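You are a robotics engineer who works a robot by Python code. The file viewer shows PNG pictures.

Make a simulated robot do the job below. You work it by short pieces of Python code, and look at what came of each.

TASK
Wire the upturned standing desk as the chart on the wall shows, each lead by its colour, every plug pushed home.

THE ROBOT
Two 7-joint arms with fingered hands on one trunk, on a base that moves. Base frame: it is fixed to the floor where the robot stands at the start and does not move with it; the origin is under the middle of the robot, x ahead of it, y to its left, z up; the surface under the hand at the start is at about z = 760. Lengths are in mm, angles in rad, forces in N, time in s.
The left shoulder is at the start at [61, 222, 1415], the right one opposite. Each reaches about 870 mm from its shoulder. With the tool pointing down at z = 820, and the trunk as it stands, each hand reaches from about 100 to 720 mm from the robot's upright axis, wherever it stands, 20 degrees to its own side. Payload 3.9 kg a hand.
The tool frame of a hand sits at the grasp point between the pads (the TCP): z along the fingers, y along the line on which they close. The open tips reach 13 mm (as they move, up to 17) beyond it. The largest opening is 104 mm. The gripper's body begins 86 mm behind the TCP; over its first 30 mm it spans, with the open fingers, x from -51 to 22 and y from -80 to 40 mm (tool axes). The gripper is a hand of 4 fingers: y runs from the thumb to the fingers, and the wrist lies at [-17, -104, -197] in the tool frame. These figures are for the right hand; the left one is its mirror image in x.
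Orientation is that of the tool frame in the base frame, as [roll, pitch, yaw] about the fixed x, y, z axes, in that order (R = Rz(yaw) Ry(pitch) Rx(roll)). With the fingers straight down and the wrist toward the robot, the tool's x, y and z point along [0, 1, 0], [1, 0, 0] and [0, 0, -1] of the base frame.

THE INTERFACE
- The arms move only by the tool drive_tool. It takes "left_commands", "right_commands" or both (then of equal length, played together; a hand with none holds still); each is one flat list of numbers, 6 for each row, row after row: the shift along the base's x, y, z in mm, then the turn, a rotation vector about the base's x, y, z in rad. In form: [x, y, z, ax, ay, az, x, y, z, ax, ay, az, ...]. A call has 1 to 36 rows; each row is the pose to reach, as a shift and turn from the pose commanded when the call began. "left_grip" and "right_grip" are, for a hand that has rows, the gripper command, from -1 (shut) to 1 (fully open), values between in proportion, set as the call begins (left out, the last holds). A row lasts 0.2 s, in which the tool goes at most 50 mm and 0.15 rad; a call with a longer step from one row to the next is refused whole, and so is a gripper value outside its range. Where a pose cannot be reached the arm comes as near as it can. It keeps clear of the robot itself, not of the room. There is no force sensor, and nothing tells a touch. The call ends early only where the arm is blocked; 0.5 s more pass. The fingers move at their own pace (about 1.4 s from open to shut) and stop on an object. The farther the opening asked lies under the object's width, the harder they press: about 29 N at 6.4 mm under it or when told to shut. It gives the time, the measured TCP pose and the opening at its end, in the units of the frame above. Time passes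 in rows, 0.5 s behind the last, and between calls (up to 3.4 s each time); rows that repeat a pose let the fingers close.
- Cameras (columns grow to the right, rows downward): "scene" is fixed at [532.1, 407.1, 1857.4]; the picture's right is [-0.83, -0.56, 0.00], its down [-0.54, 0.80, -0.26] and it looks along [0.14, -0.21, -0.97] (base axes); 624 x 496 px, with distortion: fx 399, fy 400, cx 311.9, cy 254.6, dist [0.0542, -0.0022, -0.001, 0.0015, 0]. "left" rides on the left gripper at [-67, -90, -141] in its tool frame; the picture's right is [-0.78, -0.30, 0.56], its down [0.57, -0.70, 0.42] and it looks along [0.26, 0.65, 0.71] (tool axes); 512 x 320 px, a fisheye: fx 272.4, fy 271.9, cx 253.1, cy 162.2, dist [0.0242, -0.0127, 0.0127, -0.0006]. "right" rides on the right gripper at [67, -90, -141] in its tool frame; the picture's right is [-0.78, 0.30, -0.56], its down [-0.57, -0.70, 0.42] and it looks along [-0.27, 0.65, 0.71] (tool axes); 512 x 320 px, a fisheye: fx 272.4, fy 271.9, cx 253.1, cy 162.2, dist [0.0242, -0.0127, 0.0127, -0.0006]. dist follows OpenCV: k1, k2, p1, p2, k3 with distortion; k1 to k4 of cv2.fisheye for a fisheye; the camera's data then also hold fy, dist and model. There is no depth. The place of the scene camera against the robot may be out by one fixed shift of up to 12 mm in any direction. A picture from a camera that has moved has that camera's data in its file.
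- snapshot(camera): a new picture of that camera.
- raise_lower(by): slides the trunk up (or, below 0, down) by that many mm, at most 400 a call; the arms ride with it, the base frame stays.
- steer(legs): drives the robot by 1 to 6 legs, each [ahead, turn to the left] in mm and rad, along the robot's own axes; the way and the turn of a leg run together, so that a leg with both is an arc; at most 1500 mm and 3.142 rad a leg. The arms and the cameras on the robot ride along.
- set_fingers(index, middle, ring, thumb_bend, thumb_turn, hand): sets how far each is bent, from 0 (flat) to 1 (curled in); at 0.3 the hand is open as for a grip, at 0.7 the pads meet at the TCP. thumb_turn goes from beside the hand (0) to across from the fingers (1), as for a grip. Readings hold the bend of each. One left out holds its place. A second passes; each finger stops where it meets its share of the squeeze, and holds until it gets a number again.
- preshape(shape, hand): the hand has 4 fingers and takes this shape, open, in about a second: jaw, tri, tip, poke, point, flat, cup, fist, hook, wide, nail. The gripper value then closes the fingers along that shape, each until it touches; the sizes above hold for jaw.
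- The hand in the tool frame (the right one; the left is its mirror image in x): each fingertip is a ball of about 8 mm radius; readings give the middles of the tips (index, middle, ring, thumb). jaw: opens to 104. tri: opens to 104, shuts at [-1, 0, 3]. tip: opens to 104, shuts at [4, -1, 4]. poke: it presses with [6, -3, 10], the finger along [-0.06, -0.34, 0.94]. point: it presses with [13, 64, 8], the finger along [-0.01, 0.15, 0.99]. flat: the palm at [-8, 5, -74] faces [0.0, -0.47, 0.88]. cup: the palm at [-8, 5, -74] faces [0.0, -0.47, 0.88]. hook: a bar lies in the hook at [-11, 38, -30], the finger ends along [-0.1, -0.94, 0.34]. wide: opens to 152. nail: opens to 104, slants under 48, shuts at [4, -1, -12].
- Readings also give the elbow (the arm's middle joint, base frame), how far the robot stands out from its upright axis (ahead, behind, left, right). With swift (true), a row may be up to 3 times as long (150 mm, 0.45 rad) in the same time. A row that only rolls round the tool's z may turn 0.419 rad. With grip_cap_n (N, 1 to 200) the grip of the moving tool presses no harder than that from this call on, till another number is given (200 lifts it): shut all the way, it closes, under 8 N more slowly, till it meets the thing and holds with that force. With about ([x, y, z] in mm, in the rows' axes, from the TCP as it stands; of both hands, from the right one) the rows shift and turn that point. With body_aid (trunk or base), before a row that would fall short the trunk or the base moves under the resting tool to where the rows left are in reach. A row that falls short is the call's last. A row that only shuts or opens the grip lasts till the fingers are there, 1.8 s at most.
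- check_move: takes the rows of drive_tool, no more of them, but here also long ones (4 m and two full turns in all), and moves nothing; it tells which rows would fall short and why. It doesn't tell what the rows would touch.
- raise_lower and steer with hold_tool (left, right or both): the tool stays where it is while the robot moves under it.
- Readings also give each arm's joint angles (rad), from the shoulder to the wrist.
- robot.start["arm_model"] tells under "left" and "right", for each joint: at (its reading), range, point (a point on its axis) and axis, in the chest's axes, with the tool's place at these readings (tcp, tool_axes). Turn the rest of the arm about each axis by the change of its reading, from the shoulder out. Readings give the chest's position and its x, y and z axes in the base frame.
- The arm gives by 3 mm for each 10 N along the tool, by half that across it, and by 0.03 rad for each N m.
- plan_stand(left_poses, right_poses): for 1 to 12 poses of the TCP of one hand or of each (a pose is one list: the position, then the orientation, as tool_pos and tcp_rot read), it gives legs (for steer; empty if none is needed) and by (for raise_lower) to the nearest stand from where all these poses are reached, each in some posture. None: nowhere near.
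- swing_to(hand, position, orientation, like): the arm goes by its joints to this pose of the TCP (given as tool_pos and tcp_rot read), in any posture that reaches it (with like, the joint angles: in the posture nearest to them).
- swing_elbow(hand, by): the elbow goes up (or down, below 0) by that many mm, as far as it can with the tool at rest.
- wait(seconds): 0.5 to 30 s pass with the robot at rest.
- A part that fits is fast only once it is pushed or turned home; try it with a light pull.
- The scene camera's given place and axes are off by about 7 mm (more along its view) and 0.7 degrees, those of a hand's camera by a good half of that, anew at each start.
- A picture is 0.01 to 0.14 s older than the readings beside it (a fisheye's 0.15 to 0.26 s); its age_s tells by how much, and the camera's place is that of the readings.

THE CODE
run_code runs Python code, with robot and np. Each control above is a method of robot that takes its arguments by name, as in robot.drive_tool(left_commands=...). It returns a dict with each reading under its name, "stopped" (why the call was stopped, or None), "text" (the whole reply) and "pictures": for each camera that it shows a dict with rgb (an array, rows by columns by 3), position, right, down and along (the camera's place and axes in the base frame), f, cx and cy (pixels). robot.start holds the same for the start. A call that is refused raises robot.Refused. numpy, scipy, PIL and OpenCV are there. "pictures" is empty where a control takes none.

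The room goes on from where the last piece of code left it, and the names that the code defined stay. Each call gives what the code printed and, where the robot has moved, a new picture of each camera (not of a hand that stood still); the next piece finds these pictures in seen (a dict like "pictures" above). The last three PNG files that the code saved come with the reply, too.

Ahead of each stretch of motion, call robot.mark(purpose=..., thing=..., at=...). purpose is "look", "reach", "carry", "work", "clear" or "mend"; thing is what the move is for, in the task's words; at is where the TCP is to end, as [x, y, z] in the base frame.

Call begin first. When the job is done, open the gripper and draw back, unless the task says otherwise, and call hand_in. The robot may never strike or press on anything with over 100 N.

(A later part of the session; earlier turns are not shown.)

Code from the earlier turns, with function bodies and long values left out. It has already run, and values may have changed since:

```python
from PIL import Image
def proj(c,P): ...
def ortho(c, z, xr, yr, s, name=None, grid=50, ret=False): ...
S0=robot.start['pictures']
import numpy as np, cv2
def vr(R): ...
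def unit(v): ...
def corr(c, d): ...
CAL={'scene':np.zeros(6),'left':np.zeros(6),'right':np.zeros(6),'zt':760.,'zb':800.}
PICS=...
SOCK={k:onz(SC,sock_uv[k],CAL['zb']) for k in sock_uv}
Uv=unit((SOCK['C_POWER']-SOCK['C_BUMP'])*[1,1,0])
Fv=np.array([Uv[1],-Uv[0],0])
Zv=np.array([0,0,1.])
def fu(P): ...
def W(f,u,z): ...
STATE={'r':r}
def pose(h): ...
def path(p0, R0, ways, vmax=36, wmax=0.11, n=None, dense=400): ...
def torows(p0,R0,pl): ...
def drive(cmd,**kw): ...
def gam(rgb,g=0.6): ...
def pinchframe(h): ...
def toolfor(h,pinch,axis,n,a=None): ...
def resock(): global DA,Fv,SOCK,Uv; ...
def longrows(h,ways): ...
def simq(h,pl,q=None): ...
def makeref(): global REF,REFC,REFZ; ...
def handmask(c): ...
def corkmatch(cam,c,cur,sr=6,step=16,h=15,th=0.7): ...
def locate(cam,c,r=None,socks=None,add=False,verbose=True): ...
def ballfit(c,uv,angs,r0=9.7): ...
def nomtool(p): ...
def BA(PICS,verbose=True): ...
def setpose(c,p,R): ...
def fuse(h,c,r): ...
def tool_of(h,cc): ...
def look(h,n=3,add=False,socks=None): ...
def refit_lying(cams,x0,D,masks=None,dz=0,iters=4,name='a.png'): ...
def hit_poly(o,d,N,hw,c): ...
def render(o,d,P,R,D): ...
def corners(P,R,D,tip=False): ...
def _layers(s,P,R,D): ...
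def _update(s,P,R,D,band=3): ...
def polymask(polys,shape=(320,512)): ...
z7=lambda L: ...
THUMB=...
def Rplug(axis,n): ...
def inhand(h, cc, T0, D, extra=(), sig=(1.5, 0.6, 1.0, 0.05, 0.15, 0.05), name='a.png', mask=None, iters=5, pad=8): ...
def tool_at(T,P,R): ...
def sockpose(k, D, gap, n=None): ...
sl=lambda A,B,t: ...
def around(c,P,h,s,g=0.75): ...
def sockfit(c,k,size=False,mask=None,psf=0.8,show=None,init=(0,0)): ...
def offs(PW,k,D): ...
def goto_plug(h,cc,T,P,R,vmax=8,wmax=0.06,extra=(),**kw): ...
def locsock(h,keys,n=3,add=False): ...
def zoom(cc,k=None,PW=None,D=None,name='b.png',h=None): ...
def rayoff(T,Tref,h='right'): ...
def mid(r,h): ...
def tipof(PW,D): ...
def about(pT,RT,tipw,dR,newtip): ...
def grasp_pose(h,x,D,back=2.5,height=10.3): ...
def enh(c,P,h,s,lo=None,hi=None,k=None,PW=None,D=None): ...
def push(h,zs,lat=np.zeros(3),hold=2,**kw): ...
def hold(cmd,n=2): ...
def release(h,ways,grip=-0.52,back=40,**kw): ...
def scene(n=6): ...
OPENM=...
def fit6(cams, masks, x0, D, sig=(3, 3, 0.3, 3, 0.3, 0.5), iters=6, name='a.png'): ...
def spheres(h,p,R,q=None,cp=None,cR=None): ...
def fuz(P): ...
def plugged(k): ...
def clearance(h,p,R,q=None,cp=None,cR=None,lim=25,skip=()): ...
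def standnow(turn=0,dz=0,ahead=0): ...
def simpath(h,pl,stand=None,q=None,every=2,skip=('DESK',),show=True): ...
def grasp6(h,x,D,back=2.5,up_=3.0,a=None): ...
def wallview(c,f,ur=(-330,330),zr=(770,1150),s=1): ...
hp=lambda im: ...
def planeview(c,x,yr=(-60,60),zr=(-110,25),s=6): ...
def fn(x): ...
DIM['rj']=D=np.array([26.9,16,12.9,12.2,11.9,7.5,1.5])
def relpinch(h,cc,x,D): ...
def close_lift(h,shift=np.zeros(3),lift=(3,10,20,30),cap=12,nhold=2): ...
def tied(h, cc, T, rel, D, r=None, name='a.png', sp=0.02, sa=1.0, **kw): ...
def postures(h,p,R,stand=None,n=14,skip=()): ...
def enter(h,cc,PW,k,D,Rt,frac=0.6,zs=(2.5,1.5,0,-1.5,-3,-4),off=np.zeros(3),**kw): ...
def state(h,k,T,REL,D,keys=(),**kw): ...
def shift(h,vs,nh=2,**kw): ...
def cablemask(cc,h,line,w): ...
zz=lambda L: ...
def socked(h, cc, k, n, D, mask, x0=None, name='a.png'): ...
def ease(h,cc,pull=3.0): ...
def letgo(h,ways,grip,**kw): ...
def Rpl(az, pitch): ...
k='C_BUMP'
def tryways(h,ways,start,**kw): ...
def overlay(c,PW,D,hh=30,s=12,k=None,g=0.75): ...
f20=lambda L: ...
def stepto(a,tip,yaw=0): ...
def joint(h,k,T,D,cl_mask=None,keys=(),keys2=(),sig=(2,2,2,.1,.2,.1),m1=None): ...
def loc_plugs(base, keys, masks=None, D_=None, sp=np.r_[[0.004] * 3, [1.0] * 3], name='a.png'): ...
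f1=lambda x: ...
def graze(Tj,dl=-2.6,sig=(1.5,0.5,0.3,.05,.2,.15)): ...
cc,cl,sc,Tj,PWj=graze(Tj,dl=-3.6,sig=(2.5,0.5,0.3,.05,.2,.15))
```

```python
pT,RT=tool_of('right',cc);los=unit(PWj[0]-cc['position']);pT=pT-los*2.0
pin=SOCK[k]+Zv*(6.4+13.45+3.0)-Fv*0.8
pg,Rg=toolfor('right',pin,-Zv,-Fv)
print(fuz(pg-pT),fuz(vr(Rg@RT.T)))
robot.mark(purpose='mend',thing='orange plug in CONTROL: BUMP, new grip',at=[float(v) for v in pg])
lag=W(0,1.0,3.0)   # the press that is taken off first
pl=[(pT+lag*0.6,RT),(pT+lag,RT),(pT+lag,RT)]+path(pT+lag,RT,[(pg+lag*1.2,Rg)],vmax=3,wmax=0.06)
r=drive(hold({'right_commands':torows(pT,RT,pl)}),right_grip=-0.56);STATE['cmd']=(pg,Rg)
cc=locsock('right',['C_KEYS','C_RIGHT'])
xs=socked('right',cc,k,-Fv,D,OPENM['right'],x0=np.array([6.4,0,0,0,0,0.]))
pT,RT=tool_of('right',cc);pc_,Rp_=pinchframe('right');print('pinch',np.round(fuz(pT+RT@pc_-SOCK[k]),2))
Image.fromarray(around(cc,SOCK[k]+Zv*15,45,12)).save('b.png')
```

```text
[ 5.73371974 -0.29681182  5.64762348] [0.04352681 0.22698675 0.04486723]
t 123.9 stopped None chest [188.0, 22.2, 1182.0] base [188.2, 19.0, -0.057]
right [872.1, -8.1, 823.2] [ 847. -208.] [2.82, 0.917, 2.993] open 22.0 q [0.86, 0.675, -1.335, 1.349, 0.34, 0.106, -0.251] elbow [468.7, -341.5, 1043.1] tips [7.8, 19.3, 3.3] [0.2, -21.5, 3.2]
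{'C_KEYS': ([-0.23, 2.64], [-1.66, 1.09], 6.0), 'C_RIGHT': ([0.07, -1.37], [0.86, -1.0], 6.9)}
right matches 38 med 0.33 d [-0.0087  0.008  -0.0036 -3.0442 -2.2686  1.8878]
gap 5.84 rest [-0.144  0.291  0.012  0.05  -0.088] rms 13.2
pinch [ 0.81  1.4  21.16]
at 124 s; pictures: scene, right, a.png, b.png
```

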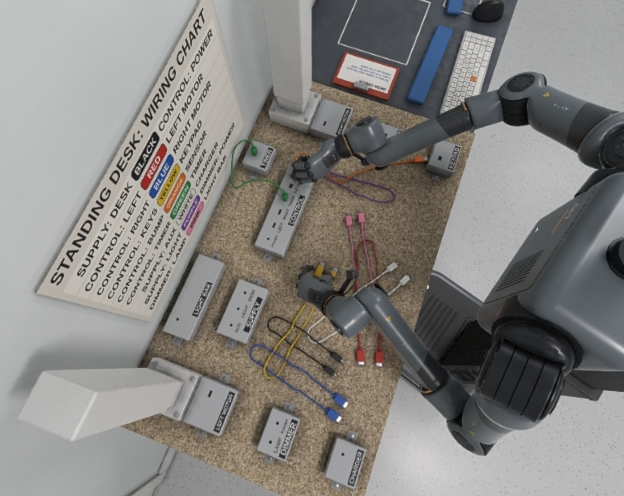

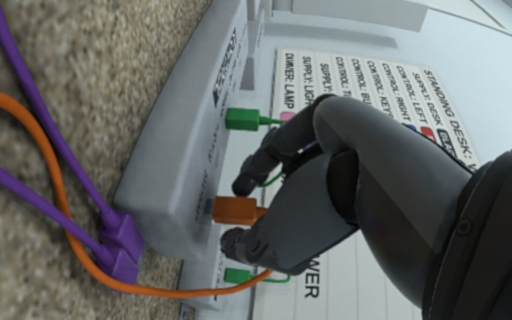

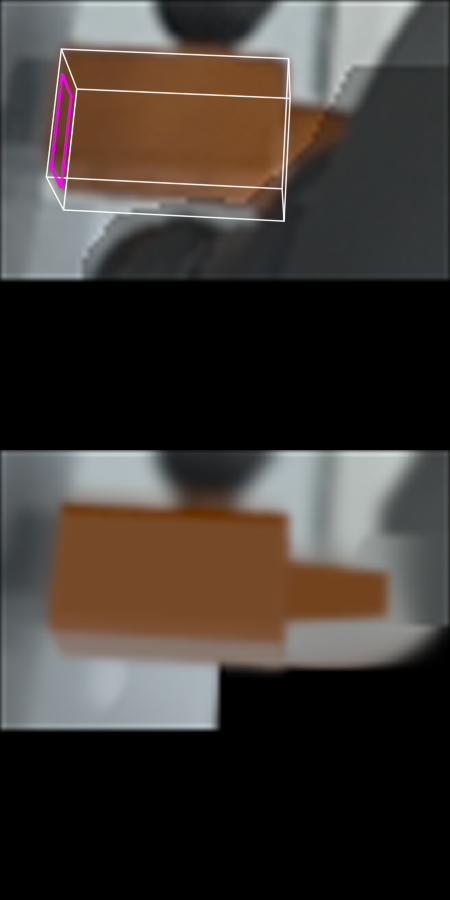

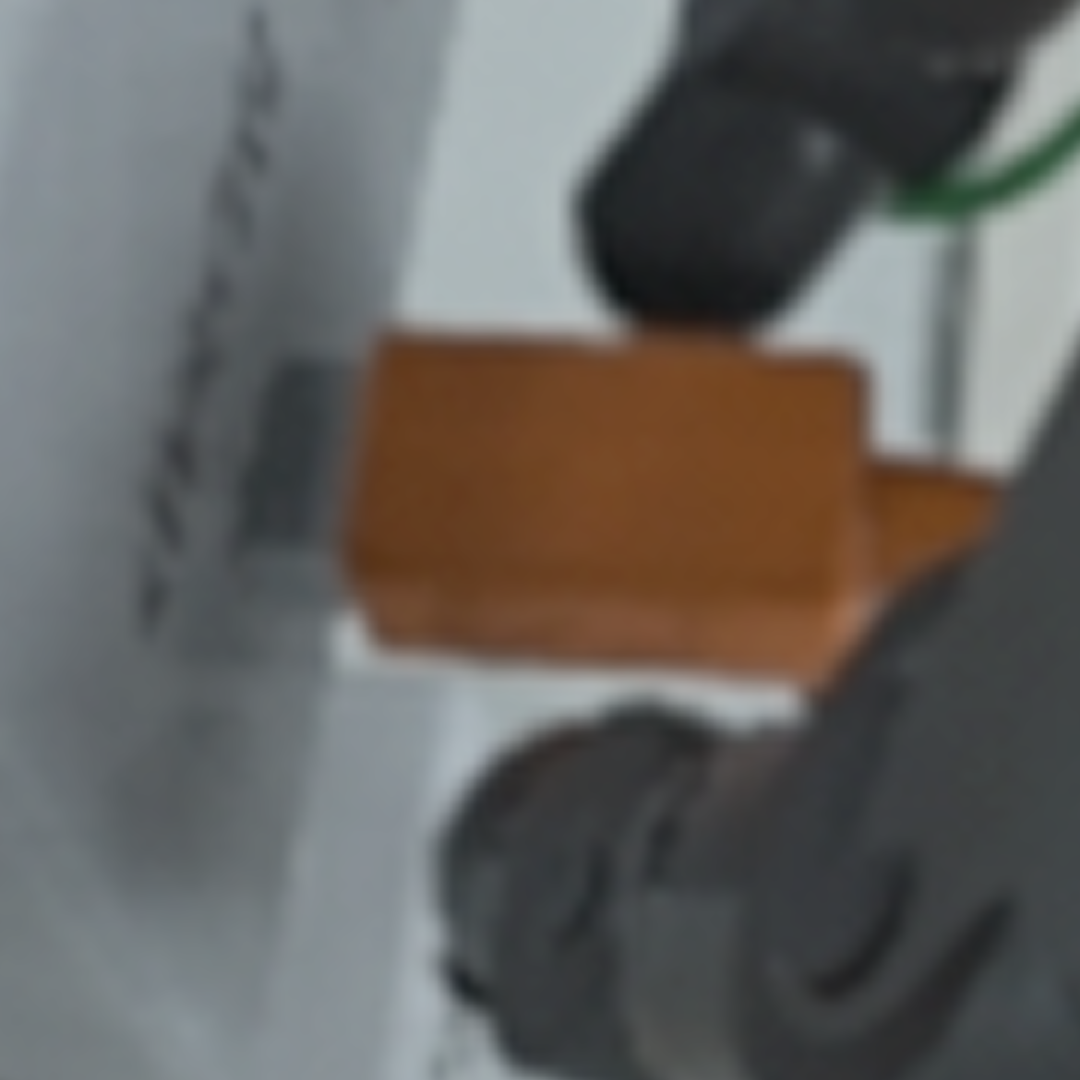

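```python
cc=look('right');cc=loc_plugs(cc,['C_TIMER','TIMER'],OPENM['right'],sp=np.r_[[0.002]*3,[0.4]*3])
xs=socked('right',cc,k,-Fv,D,OPENM['right'],x0=np.array([6.4,0,0,0,0,0.]))
pT,RT=tool_of('right',cc);print('pinch',np.round(fuz(pT+RT@pc_-SOCK[k]),2),np.round(fuz(RT@Rp_[:,1]),3),fuz(pT))
```

```text
right matches 36 med 0.13 d [-0.0014 -0.0001 -0.0009 -0.9664  0.428   0.3876]
C_TIMER [-0.06 -0.17] 8.0
TIMER [-0.24  0.98] 12.5
[ 0.0013  0.0004 -0.0003  0.0036  0.1244  0.4987]
gap 6.34 rest [ 0.028  0.443 -0.015  0.045 -0.09 ] rms 7.8
pinch [ 0.94 -0.03 21.95] [ 0.006  1.    -0.009] [ 848.12131244 -207.70925079  822.35232872]
at 124 s; pictures: a.png
```

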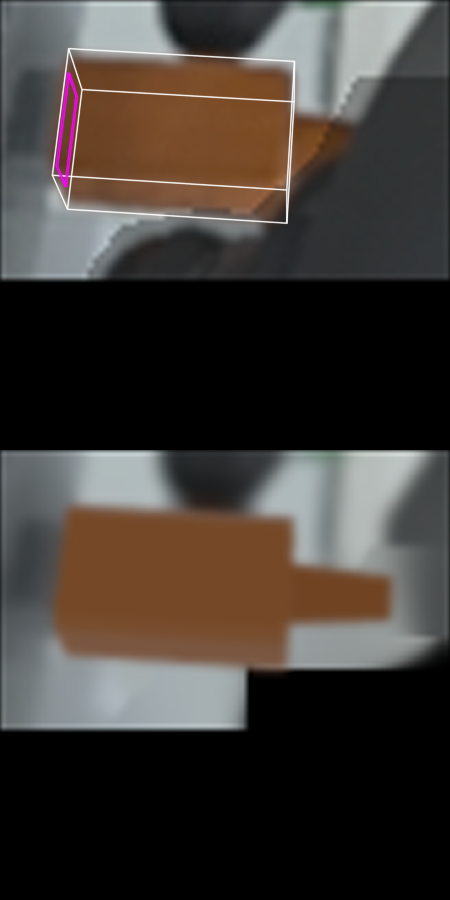

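```python
robot.mark(purpose='work',thing='orange plug home in CONTROL: BUMP',at=[float(v) for v in pT-Zv*6])
STATE['cmd']=(pT,RT)
vs=[W(-0.5,0,0)]*3+[W(-0.5,-0.7,-2),W(-0.5,-1.4,-4.5),W(-0.5,-2,-7),W(-0.5,-2.3,-9.5),W(-0.5,-2.3,-12),W(-0.5,-2.3,-14)]
r=shift('right',vs,right_grip=-1,grip_cap_n=20)
def seat(h,k,D,refs,x0g=0.5,n=None,mask=None):
    cc=look(h)
    if refs: cc=loc_plugs(cc,refs,OPENM[h],sp=np.r_[[0.002]*3,[0.4]*3])
    xs=socked(h,cc,k,-Fv if n is None else n,D,THUMB[h] if mask is None else mask,x0=np.array([x0g,0,0,0,0,0.]))
    p2,R2=tool_of(h,cc);print('lag',np.round(fuz(p2-STATE['cmd'][0]),2))
    Image.fromarray(around(cc,SOCK[k]+Zv*12,40,12)).save('b.png');return cc,xs
cc,xs=seat('right',k,D,['C_TIMER'],1.5)
```

```text
t 127.1 stopped None chest [186.6, 21.8, 1181.5] base [188.2, 19.0, -0.057]
right [871.7, -7.7, 818.0] [ 846.7 -207.5] [2.801, 0.926, 2.98] open 11.5 q [0.843, 0.656, -1.325, 1.319, 0.337, 0.133, -0.269] elbow [467.2, -338.4, 1039.3] tips [7.7, 13.2, 4.2] [-3.1, -10.9, 1.7]
right matches 37 med 0.16 d [-0.0002 -0.0009 -0.0021 -1.046   0.7713 -0.0334]
C_TIMER [-0.06 -0.19] 7.6
[-0.0004  0.0001  0.      0.0239  0.0708  0.0116]
gap 5.54 rest [-0.166  0.393  0.047  0.064 -0.009] rms 5.8
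lag [-0.06  1.64  8.97]
at 127 s; pictures: scene, right, a.png, b.png
```

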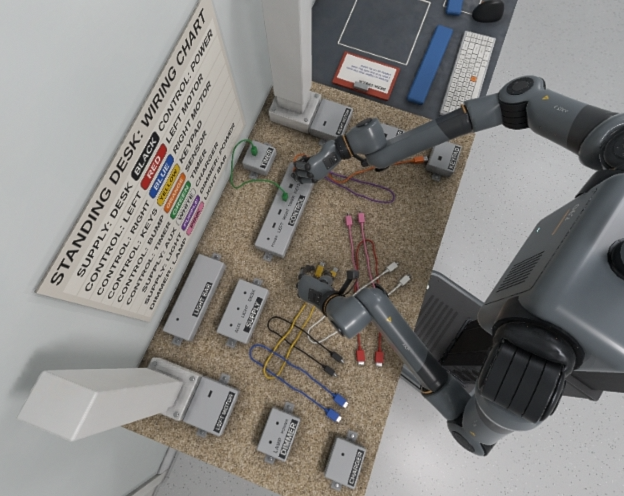

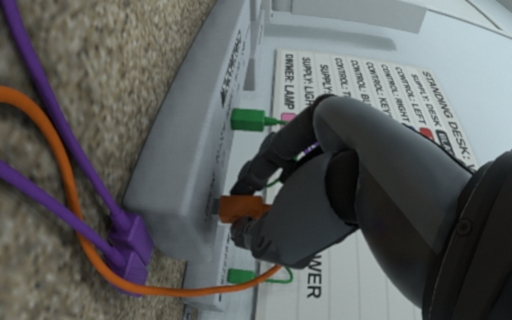

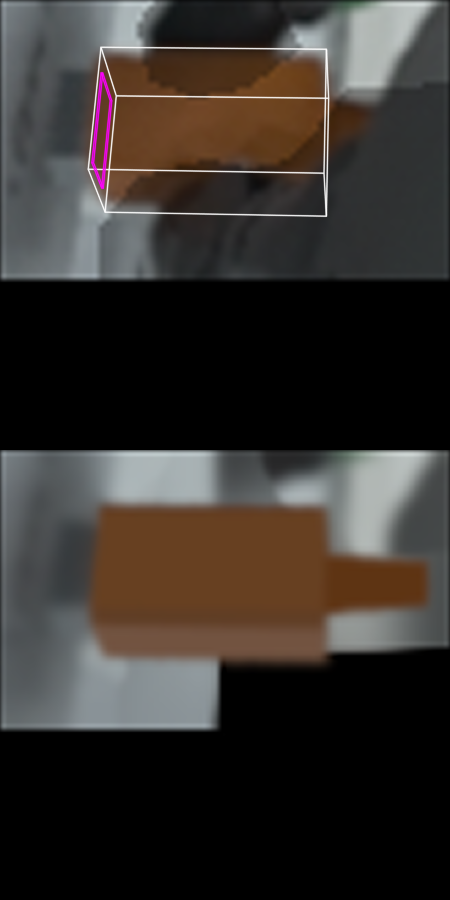

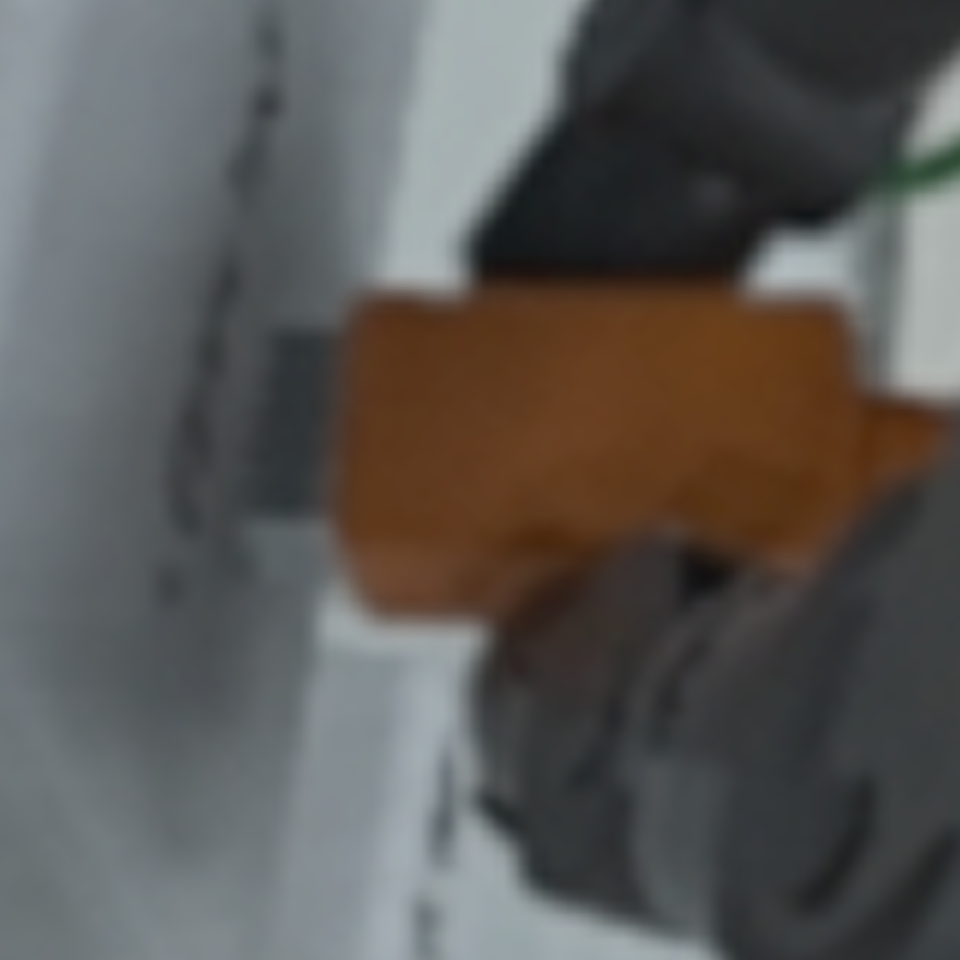

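```python
r=shift('right',[W(0.5,-1.2,0),W(1.0,-2.4,-0.5),W(1.2,-3.2,-1.0)],nh=3)
cc,xs=seat('right',k,D,['C_TIMER'],3)
```

```text
t 128.3 stopped None chest [186.5, 22.0, 1181.5] base [188.2, 19.0, -0.057]
right [873.4, -9.8, 818.4] [ 847.9 -209.9] [2.803, 0.924, 2.986] open 11.5 q [0.852, 0.658, -1.333, 1.311, 0.34, 0.145, -0.264] elbow [469.7, -342.0, 1038.3] tips [7.7, 13.2, 4.2] [-2.2, -11.4, 1.7]
right matches 35 med 0.11 d [-0.0007 -0.0001 -0.001  -1.8531  0.182   1.4607]
C_TIMER [-0.1  -0.33] 8.0
[-0.0007  0.0002  0.      0.037   0.1242  0.0212]
gap 4.79 rest [ 0.05   0.132  0.006  0.003 -0.024] rms 6.2
lag [0.44 3.72 9.6 ]
at 128 s; pictures: scene, a.png, b.png
```

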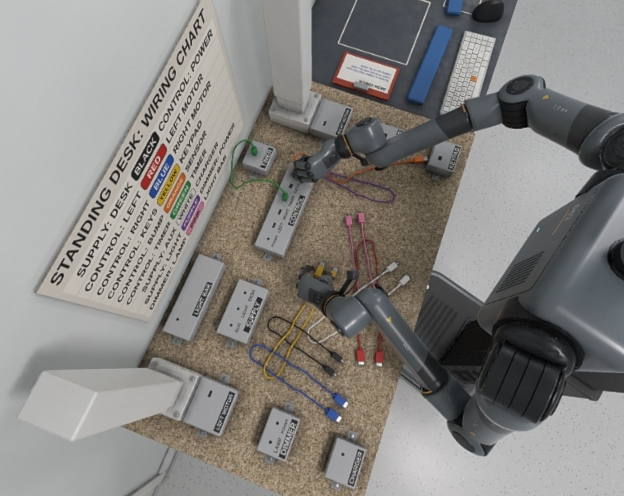

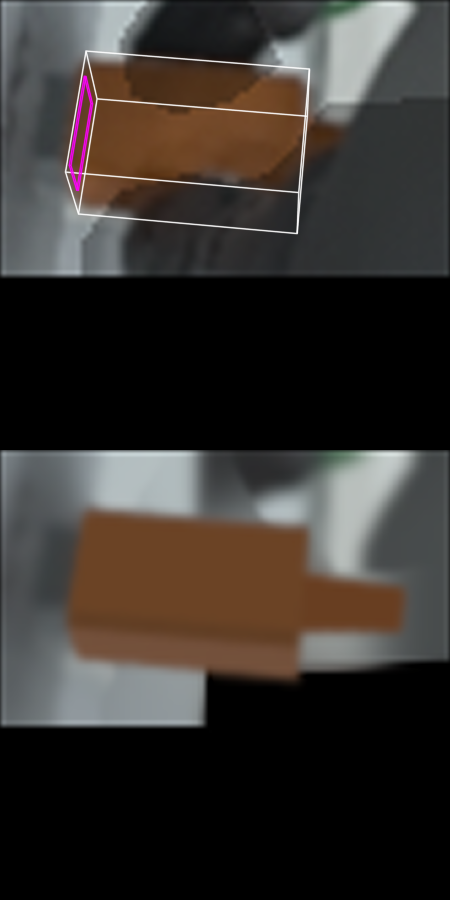

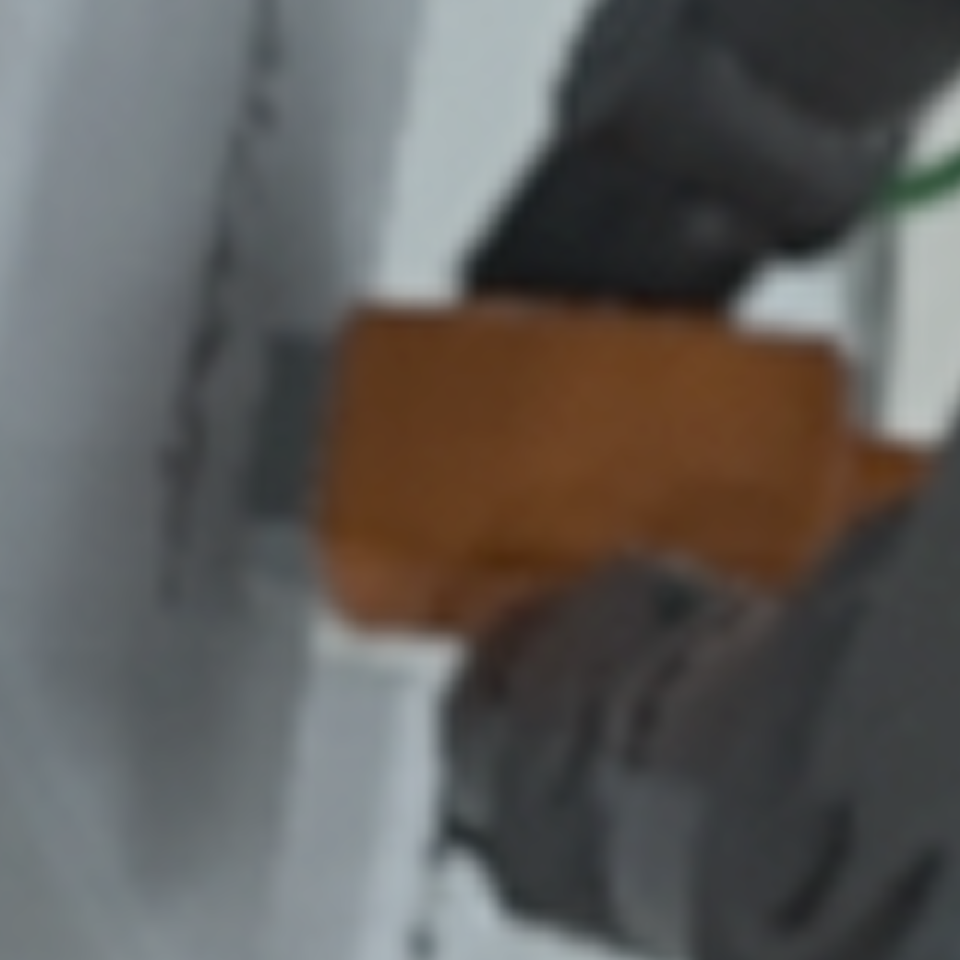

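```python
r=shift('right',[W(0,0,0),W(0,0,-1.2),W(0,0,-2.4),W(0,0,-3.5)],nh=3,grip_cap_n=27)
cc,xs=seat('right',k,D,['C_TIMER'],2)
```

```text
t 129.8 stopped None chest [186.2, 22.0, 1181.5] base [188.2, 19.0, -0.057]
right [873.6, -8.8, 814.0] [ 848.3 -209. ] [2.803, 0.924, 2.986] open 10.7 q [0.848, 0.651, -1.335, 1.297, 0.34, 0.152, -0.267] elbow [471.3, -340.4, 1037.7] tips [7.7, 13.2, 4.2] [-1.6, -11.0, 2.2]
right matches 34 med 0.15 d [-0.0004  0.0018 -0.0007 -1.2818  0.568   0.5641]
C_TIMER [-0.23 -0.41] 8.0
[-0.0009  0.0005  0.0001  0.0875  0.1549  0.026 ]
gap 0.35 rest [ 0.171 -0.069 -0.024 -0.005 -0.013] rms 7.5
lag [0.7  3.11 9.36]
at 130 s; pictures: scene, right, a.png, b.png
```

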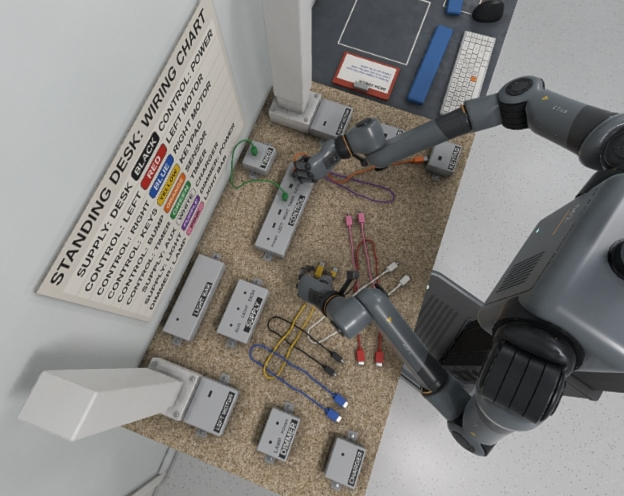

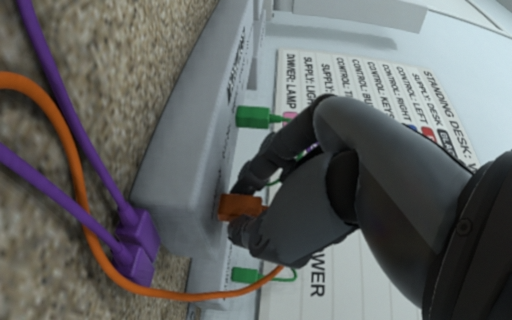

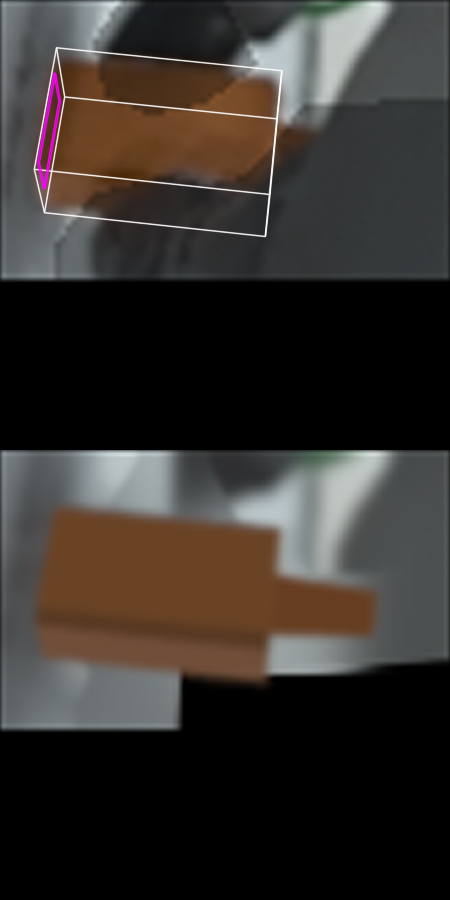

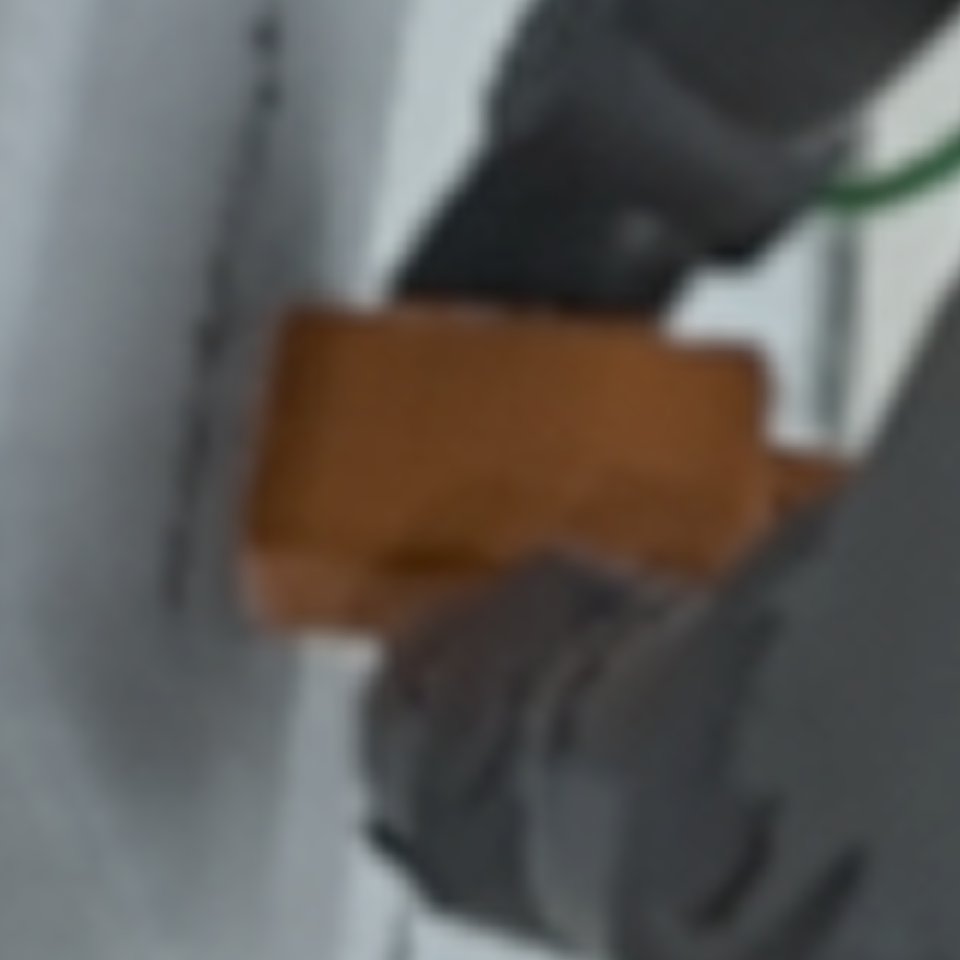

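```python
r=ease('right',cc,pull=3.0)
cc,xs=seat('right',k,D,['C_TIMER'],0.5)
plugged(k)
sc=scene();ortho(sc,CAL['zt']+7,(480,960),(-380,100),2.2,'c.png');
```

```text
t 130.9 stopped None chest [187.2, 22.3, 1181.2] base [188.2, 19.0, -0.057]
right [872.9, -10.0, 815.3] [ 847.3 -210. ] [2.815, 0.913, 2.993] open 10.9 q [0.86, 0.665, -1.346, 1.318, 0.342, 0.136, -0.25] elbow [467.5, -340.2, 1040.5] tips [7.7, 13.2, 4.2] [0.5, -11.6, 1.2]
right matches 36 med 0.15 d [-0.0021 -0.0004 -0.0044 -0.2764  0.1933  1.6076]
C_TIMER [-0.03 -0.31] 7.8
[-0.0007  0.0001  0.      0.0108  0.1162  0.0197]
gap 0.44 rest [ 0.177 -0.145 -0.014 -0.01  -0.013] rms 7.0
lag [-0.04 -0.18 -1.39]
at 131 s; pictures: scene, a.png, b.png, c.png
```

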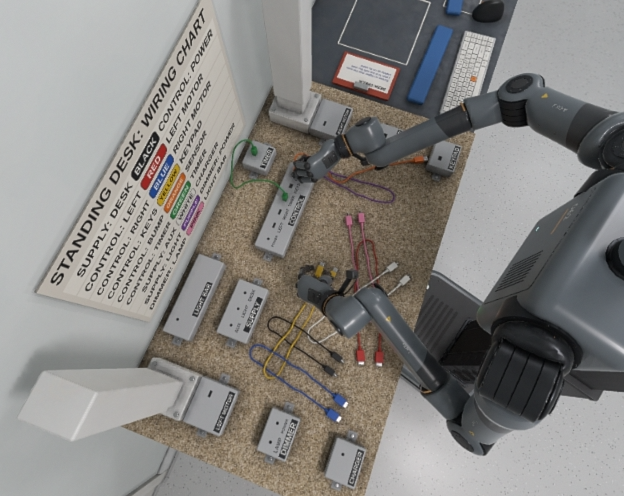

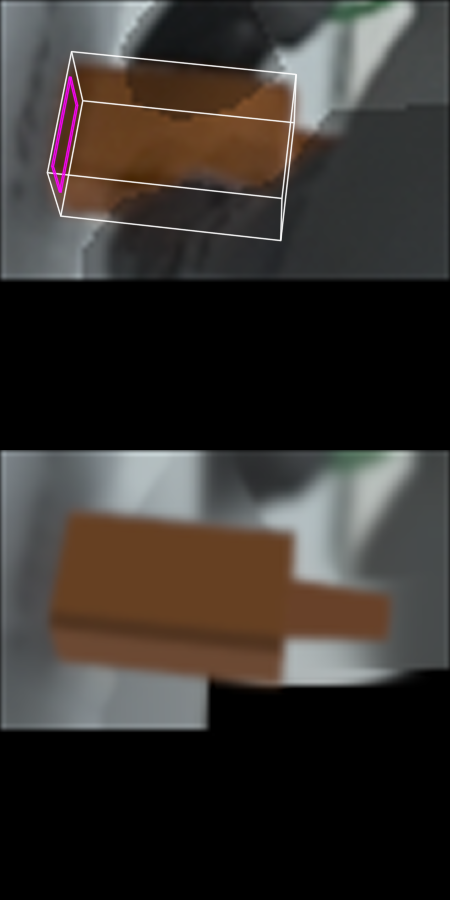

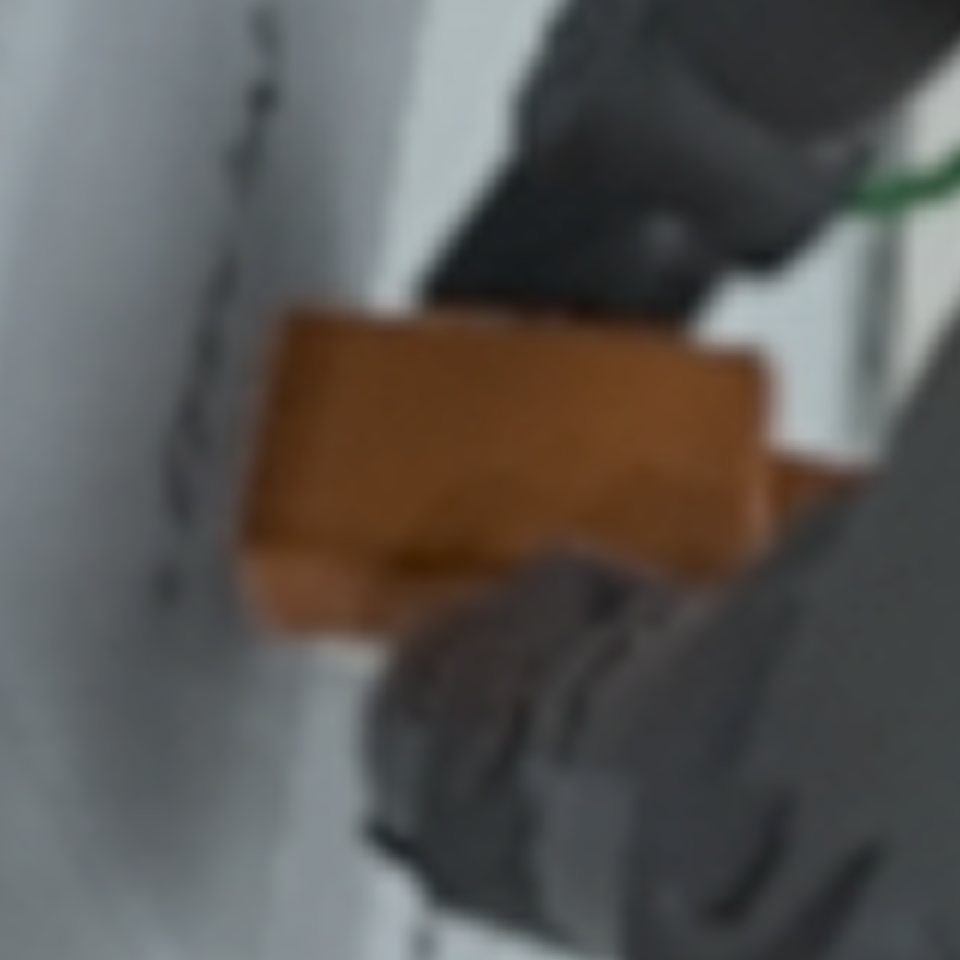

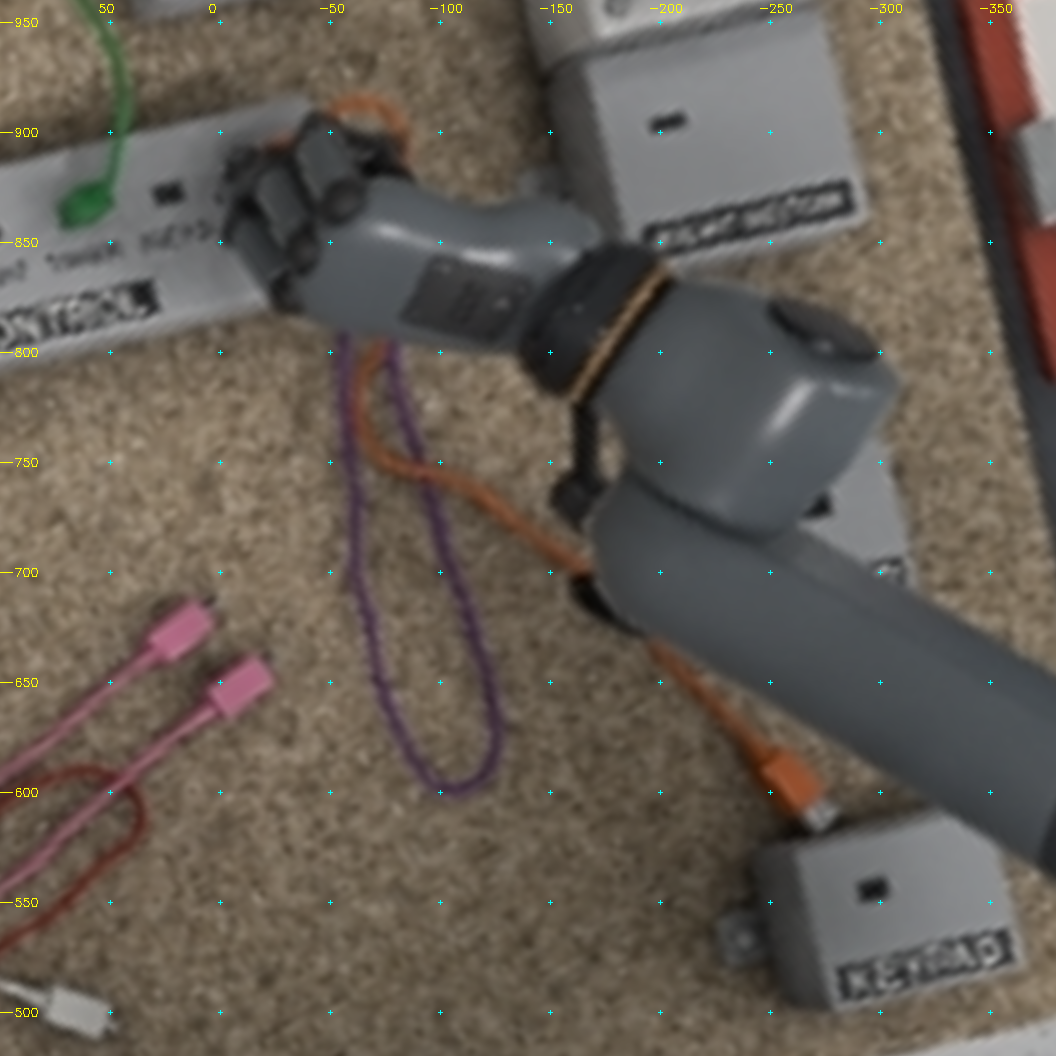

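```python
def dortho(c,z,fr,ur,s,name=None,grid=50,g=0.85):
    fs=fr[1]-(np.arange(int((fr[1]-fr[0])*s))+.5)/s;us=ur[1]-(np.arange(int((ur[1]-ur[0])*s))+.5)/s
    F_,U_=np.meshgrid(fs,us,indexing='ij');P=F_[...,None]*Fv+U_[...,None]*Uv+Zv*z
    uv=proj(c,P).astype(np.float32);im=gam(cv2.remap(np.ascontiguousarray(c['rgb']),uv[...,0],uv[...,1],cv2.INTER_CUBIC),g)
    if grid:
        for f_ in range(int(np.ceil(fr[0]/grid)*grid),int(fr[1]),grid):
            r_=int((fr[1]-f_)*s);cv2.putText(im,str(f_),(2,r_+4),0,0.4,(255,255,0),1)
            for u_ in range(int(np.ceil(ur[0]/grid)*grid),int(ur[1]),grid): cv2.drawMarker(im,(int((ur[1]-u_)*s),r_),(0,255,255),cv2.MARKER_CROSS,5,1)
        for u_ in range(int(np.ceil(ur[0]/grid)*grid),int(ur[1]),grid): cv2.putText(im,str(u_),(int((ur[1]-u_)*s)-12,12),0,0.4,(255,255,0),1)
    if name: Image.fromarray(im).save(name)
    return im
s0=corr(S0['scene'],CAL['scene'])
dortho(s0,CAL['zt']+3,(380,900),(-260,480),2.2,'a.png')
dortho(sc,CAL['zt']+3,(380,900),(-460,480),1.7,'b.png')
print([(p['cam'],p['r']['time'],np.round(fuz(p['c']['position']))) for p in PICS])
```

```text
[('right', 0.0, array([ 413., -163., 1143.])), ('left', 0.0, array([ 343.,  153., 1227.])), ('right', 5.7, array([ 448., -343., 1146.])), ('left', 5.7, array([ 569.,   71., 1164.])), ('right', 16.5, array([ 493., -347.,  961.])), ('right', 18.0, array([ 490., -349.,  934.])), ('right', 24.9, array([ 681., -200.,  852.])), ('left', 24.9, array([ 570.,   70., 1165.])), ('right', 26.2, array([ 680., -190.,  855.])), ('left', 30.0, array([609.,  51., 964.])), ('left', 31.4, array([609.,  51., 965.])), ('right', 44.6, array([ 666., -335.,  975.])), ('right', 54.2, array([ 632., -311.,  960.])), ('right', 86.8, array([ 739., -211.,  963.]))]
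at 131 s; pictures: a.png, b.png
```

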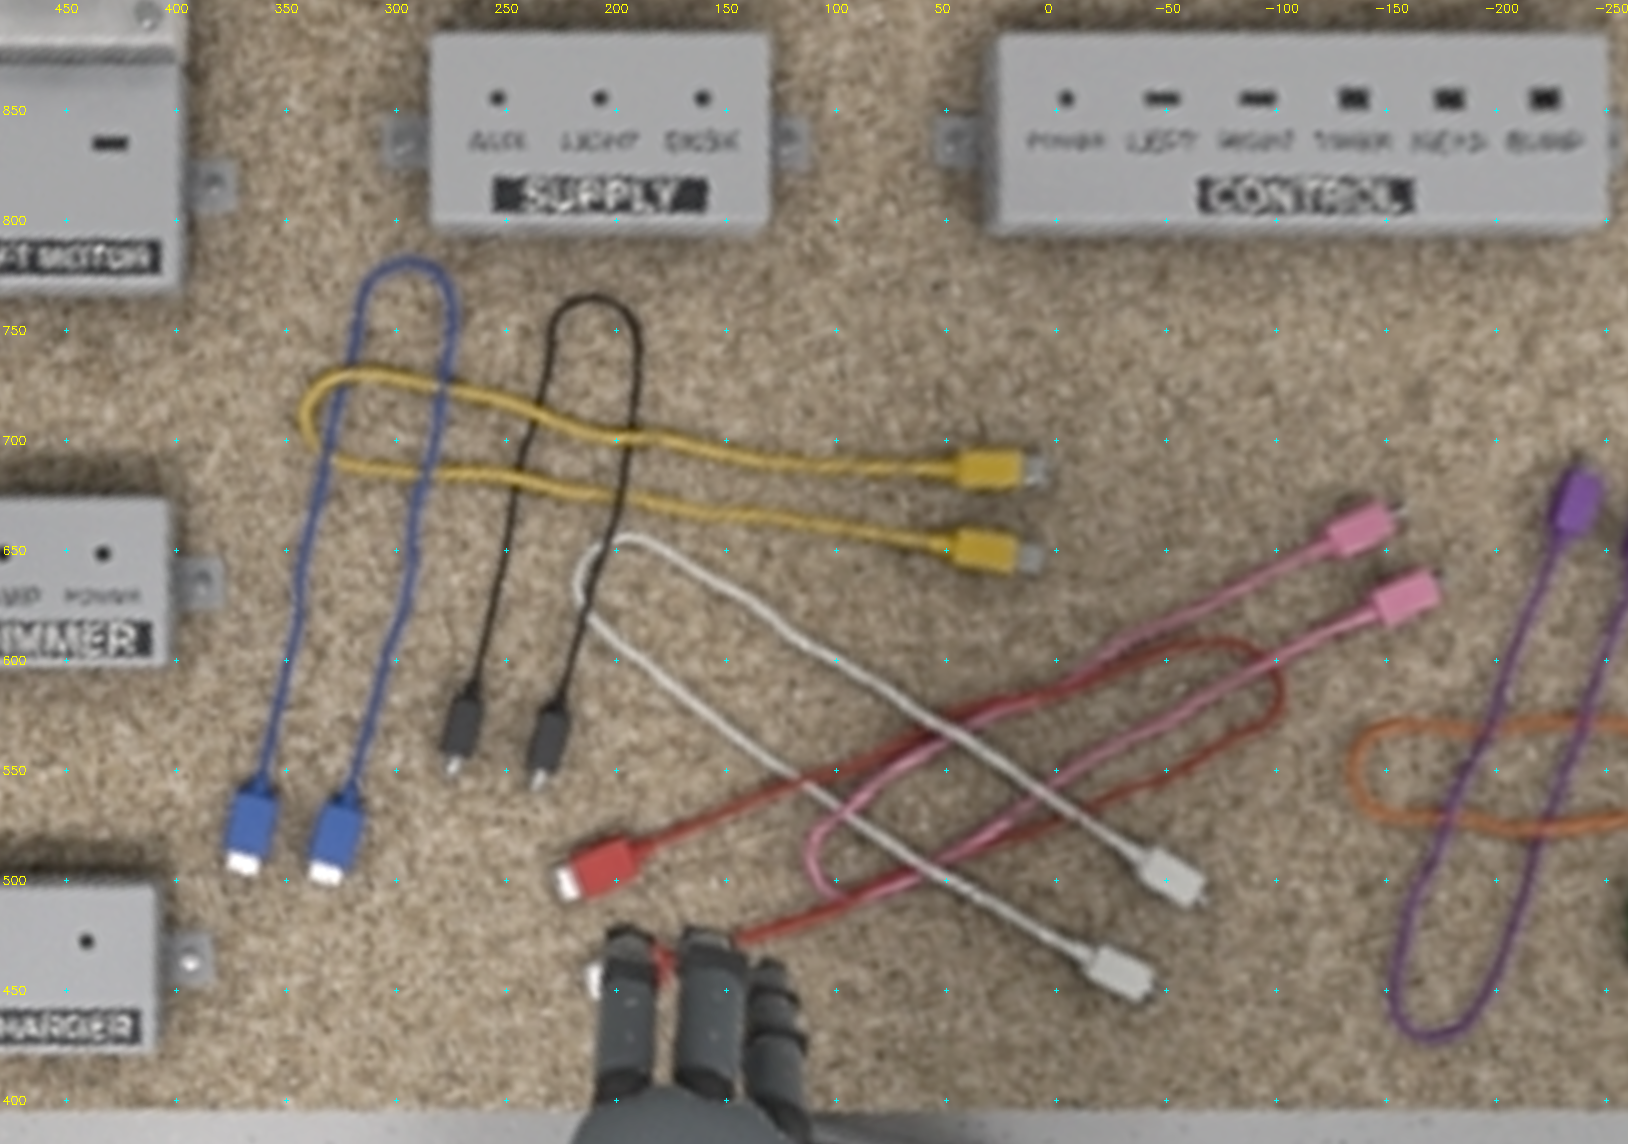

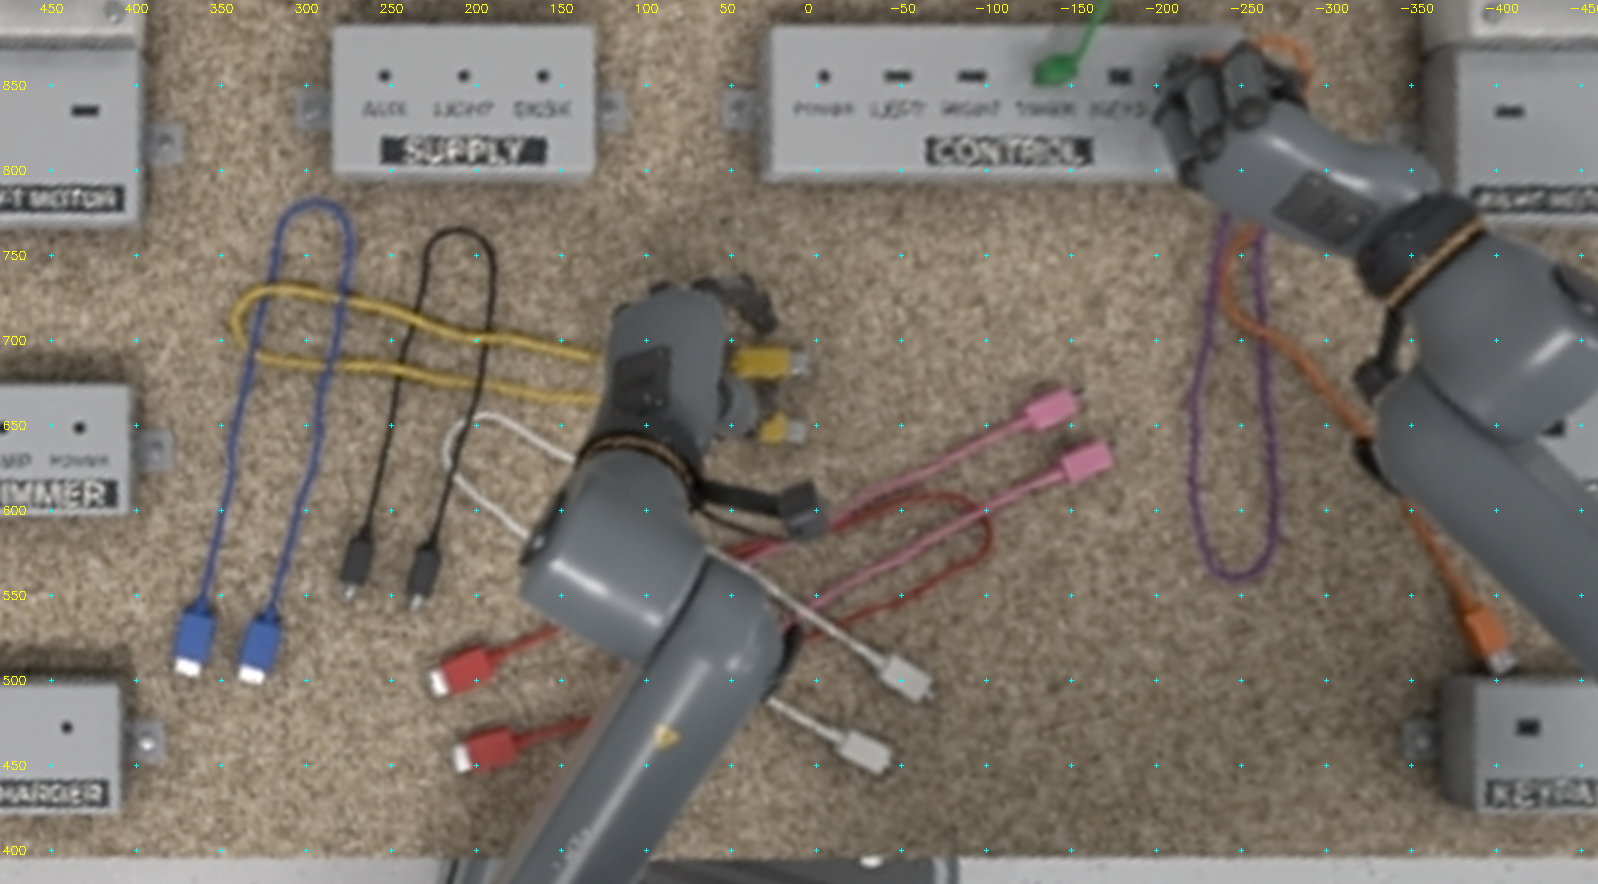

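```python
O2=refit_lying([sc],[601,-260,np.radians(-135)],D,name='a.png',iters=7);print(fu(np.r_[O2[:2],0]),np.degrees(O2[2]-0.231))
pg,Rg,Tg=grasp6('right',np.r_[O2,0,0,0],D,up_=3.85)
postures('right',pg,Rg,n=10,skip=('DESK',))
pT,RT=pose('right')
w1=(pT-RT[:,2]*40+Zv*14,RT)
ways=[w1,(W(700,-320,880),sl(RT,Rg,0.45)),(pg+Zv*75+W(15,0,0),sl(RT,Rg,0.92)),(pg+Zv*30,Rg)]
print(tryways('right',ways+[(pg,Rg)],(pT,RT)))
q=simpath('right',path(pT,RT,ways+[(pg,Rg)]))
```

```text
plug [ 605.96 -258.17   -2.41] [0.22 0.23 0.02]
[ 530.6 -390.3] -151.07058855562025
[0.71, 0.73, -0.85, 1.34, 1.61, -1.93, -1.26] [344.0, -458.0, 1030.0] {'SENSORBOX': ('ring2', 9), 'KEYPADBOX': ('idx1', 16)}
[0.75, 0.76, -0.92, 1.34, 1.67, -1.88, -1.27] [348.0, -464.0, 1041.0] {'SENSORBOX': ('ring2', 9), 'KEYPADBOX': ('idx1', 16)}
[0.73, 0.69, -0.84, 0.92, -1.69, 1.93, 1.48] [355.0, -451.0, 1030.0] {'SENSORBOX': ('ring2', 9), 'KEYPADBOX': ('idx1', 16)}
[0.83, 0.76, -1.08, 0.93, -1.48, 1.83, 1.48] [363.0, -461.0, 1053.0] {'SENSORBOX': ('ring2', 9), 'KEYPADBOX': ('idx1', 16)}
[0.9, 0.79, -1.25, 0.93, -1.34, 1.77, 1.47] [370.0, -466.0, 1070.0] {'SENSORBOX': ('ring2', 9), 'KEYPADBOX': ('idx1', 16)}
[0.91, 0.79, -1.27, 0.93, -1.32, 1.76, 1.47] [371.0, -466.0, 1072.0] {'SENSORBOX': ('ring2', 9), 'KEYPADBOX': ('idx1', 16)}
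[1.36, 0.77, -2.21, 1.01, -0.58, 1.45, 1.28] [423.0, -452.0, 1159.0] {'SENSORBOX': ('ring2', 9), 'KEYPADBOX': ('idx1', 16)}
[1.4, 0.75, -2.29, 1.02, -0.51, 1.42, 1.25] [428.0, -447.0, 1166.0] {'SENSORBOX': ('ring2', 9), 'KEYPADBOX': ('idx1', 16)}
(20, 'every row is in reach')
0 [ 838. -209.  828.] [ 0.85  0.71 -1.33  1.4   0.33  0.1  -0.24] e 0 elb [ 371. -450. 1046.] {'CONTROL': ('th1', 19), 'P_C_BUMP': ('idx1', -2), 'Q_C_BUMP': ('idx1', 3)}
2 [ 797. -218.  860.] [ 0.99  0.92 -1.47  1.65  0.39  0.03 -0.11] e 0 elb [ 361. -488. 1103.] {}
4 [ 764. -250.  872.] [ 1.46  1.03 -1.98  1.73  0.52  0.19  0.11] e 0 elb [ 382. -491. 1213.] {}
6 [ 731. -290.  878.] [ 1.78  0.99 -2.38  1.67  0.42  0.45  0.42] e 0 elb [ 395. -467. 1280.] {}
8 [ 696. -322.  880.] [ 1.86  0.96 -2.51  1.56  0.19  0.69  0.72] e 0 elb [ 398. -457. 1297.] {}
10 [ 653. -348.  877.] [ 1.83  0.98 -2.48  1.47 -0.08  0.9   0.96] e 0 elb [ 394. -463. 1291.] {}
12 [ 607. -371.  868.] [ 1.75  1.   -2.41  1.4  -0.3   1.11  1.12] e 0 elb [ 391. -472. 1274.] {}
14 [ 566. -385.  853.] [ 1.64  0.98 -2.32  1.32 -0.47  1.29  1.24] e 0 elb [ 396. -475. 1247.] {}
16 [ 539. -387.  810.] [ 1.47  0.86 -2.23  1.16 -0.57  1.43  1.31] e 0 elb [ 414. -464. 1196.] {'SENSORBOX': ('ring2', 21), 'KEYPADBOX': ('idx1', 21)}
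18 [ 538. -387.  770.] [ 1.32  0.79 -2.14  1.   -0.64  1.47  1.3 ] e 0 elb [ 418. -456. 1152.] {'SENSORBOX': ('ring2', 9), 'KEYPADBOX': ('idx1', 16)}
at 131 s; pictures: scene, a.png
```

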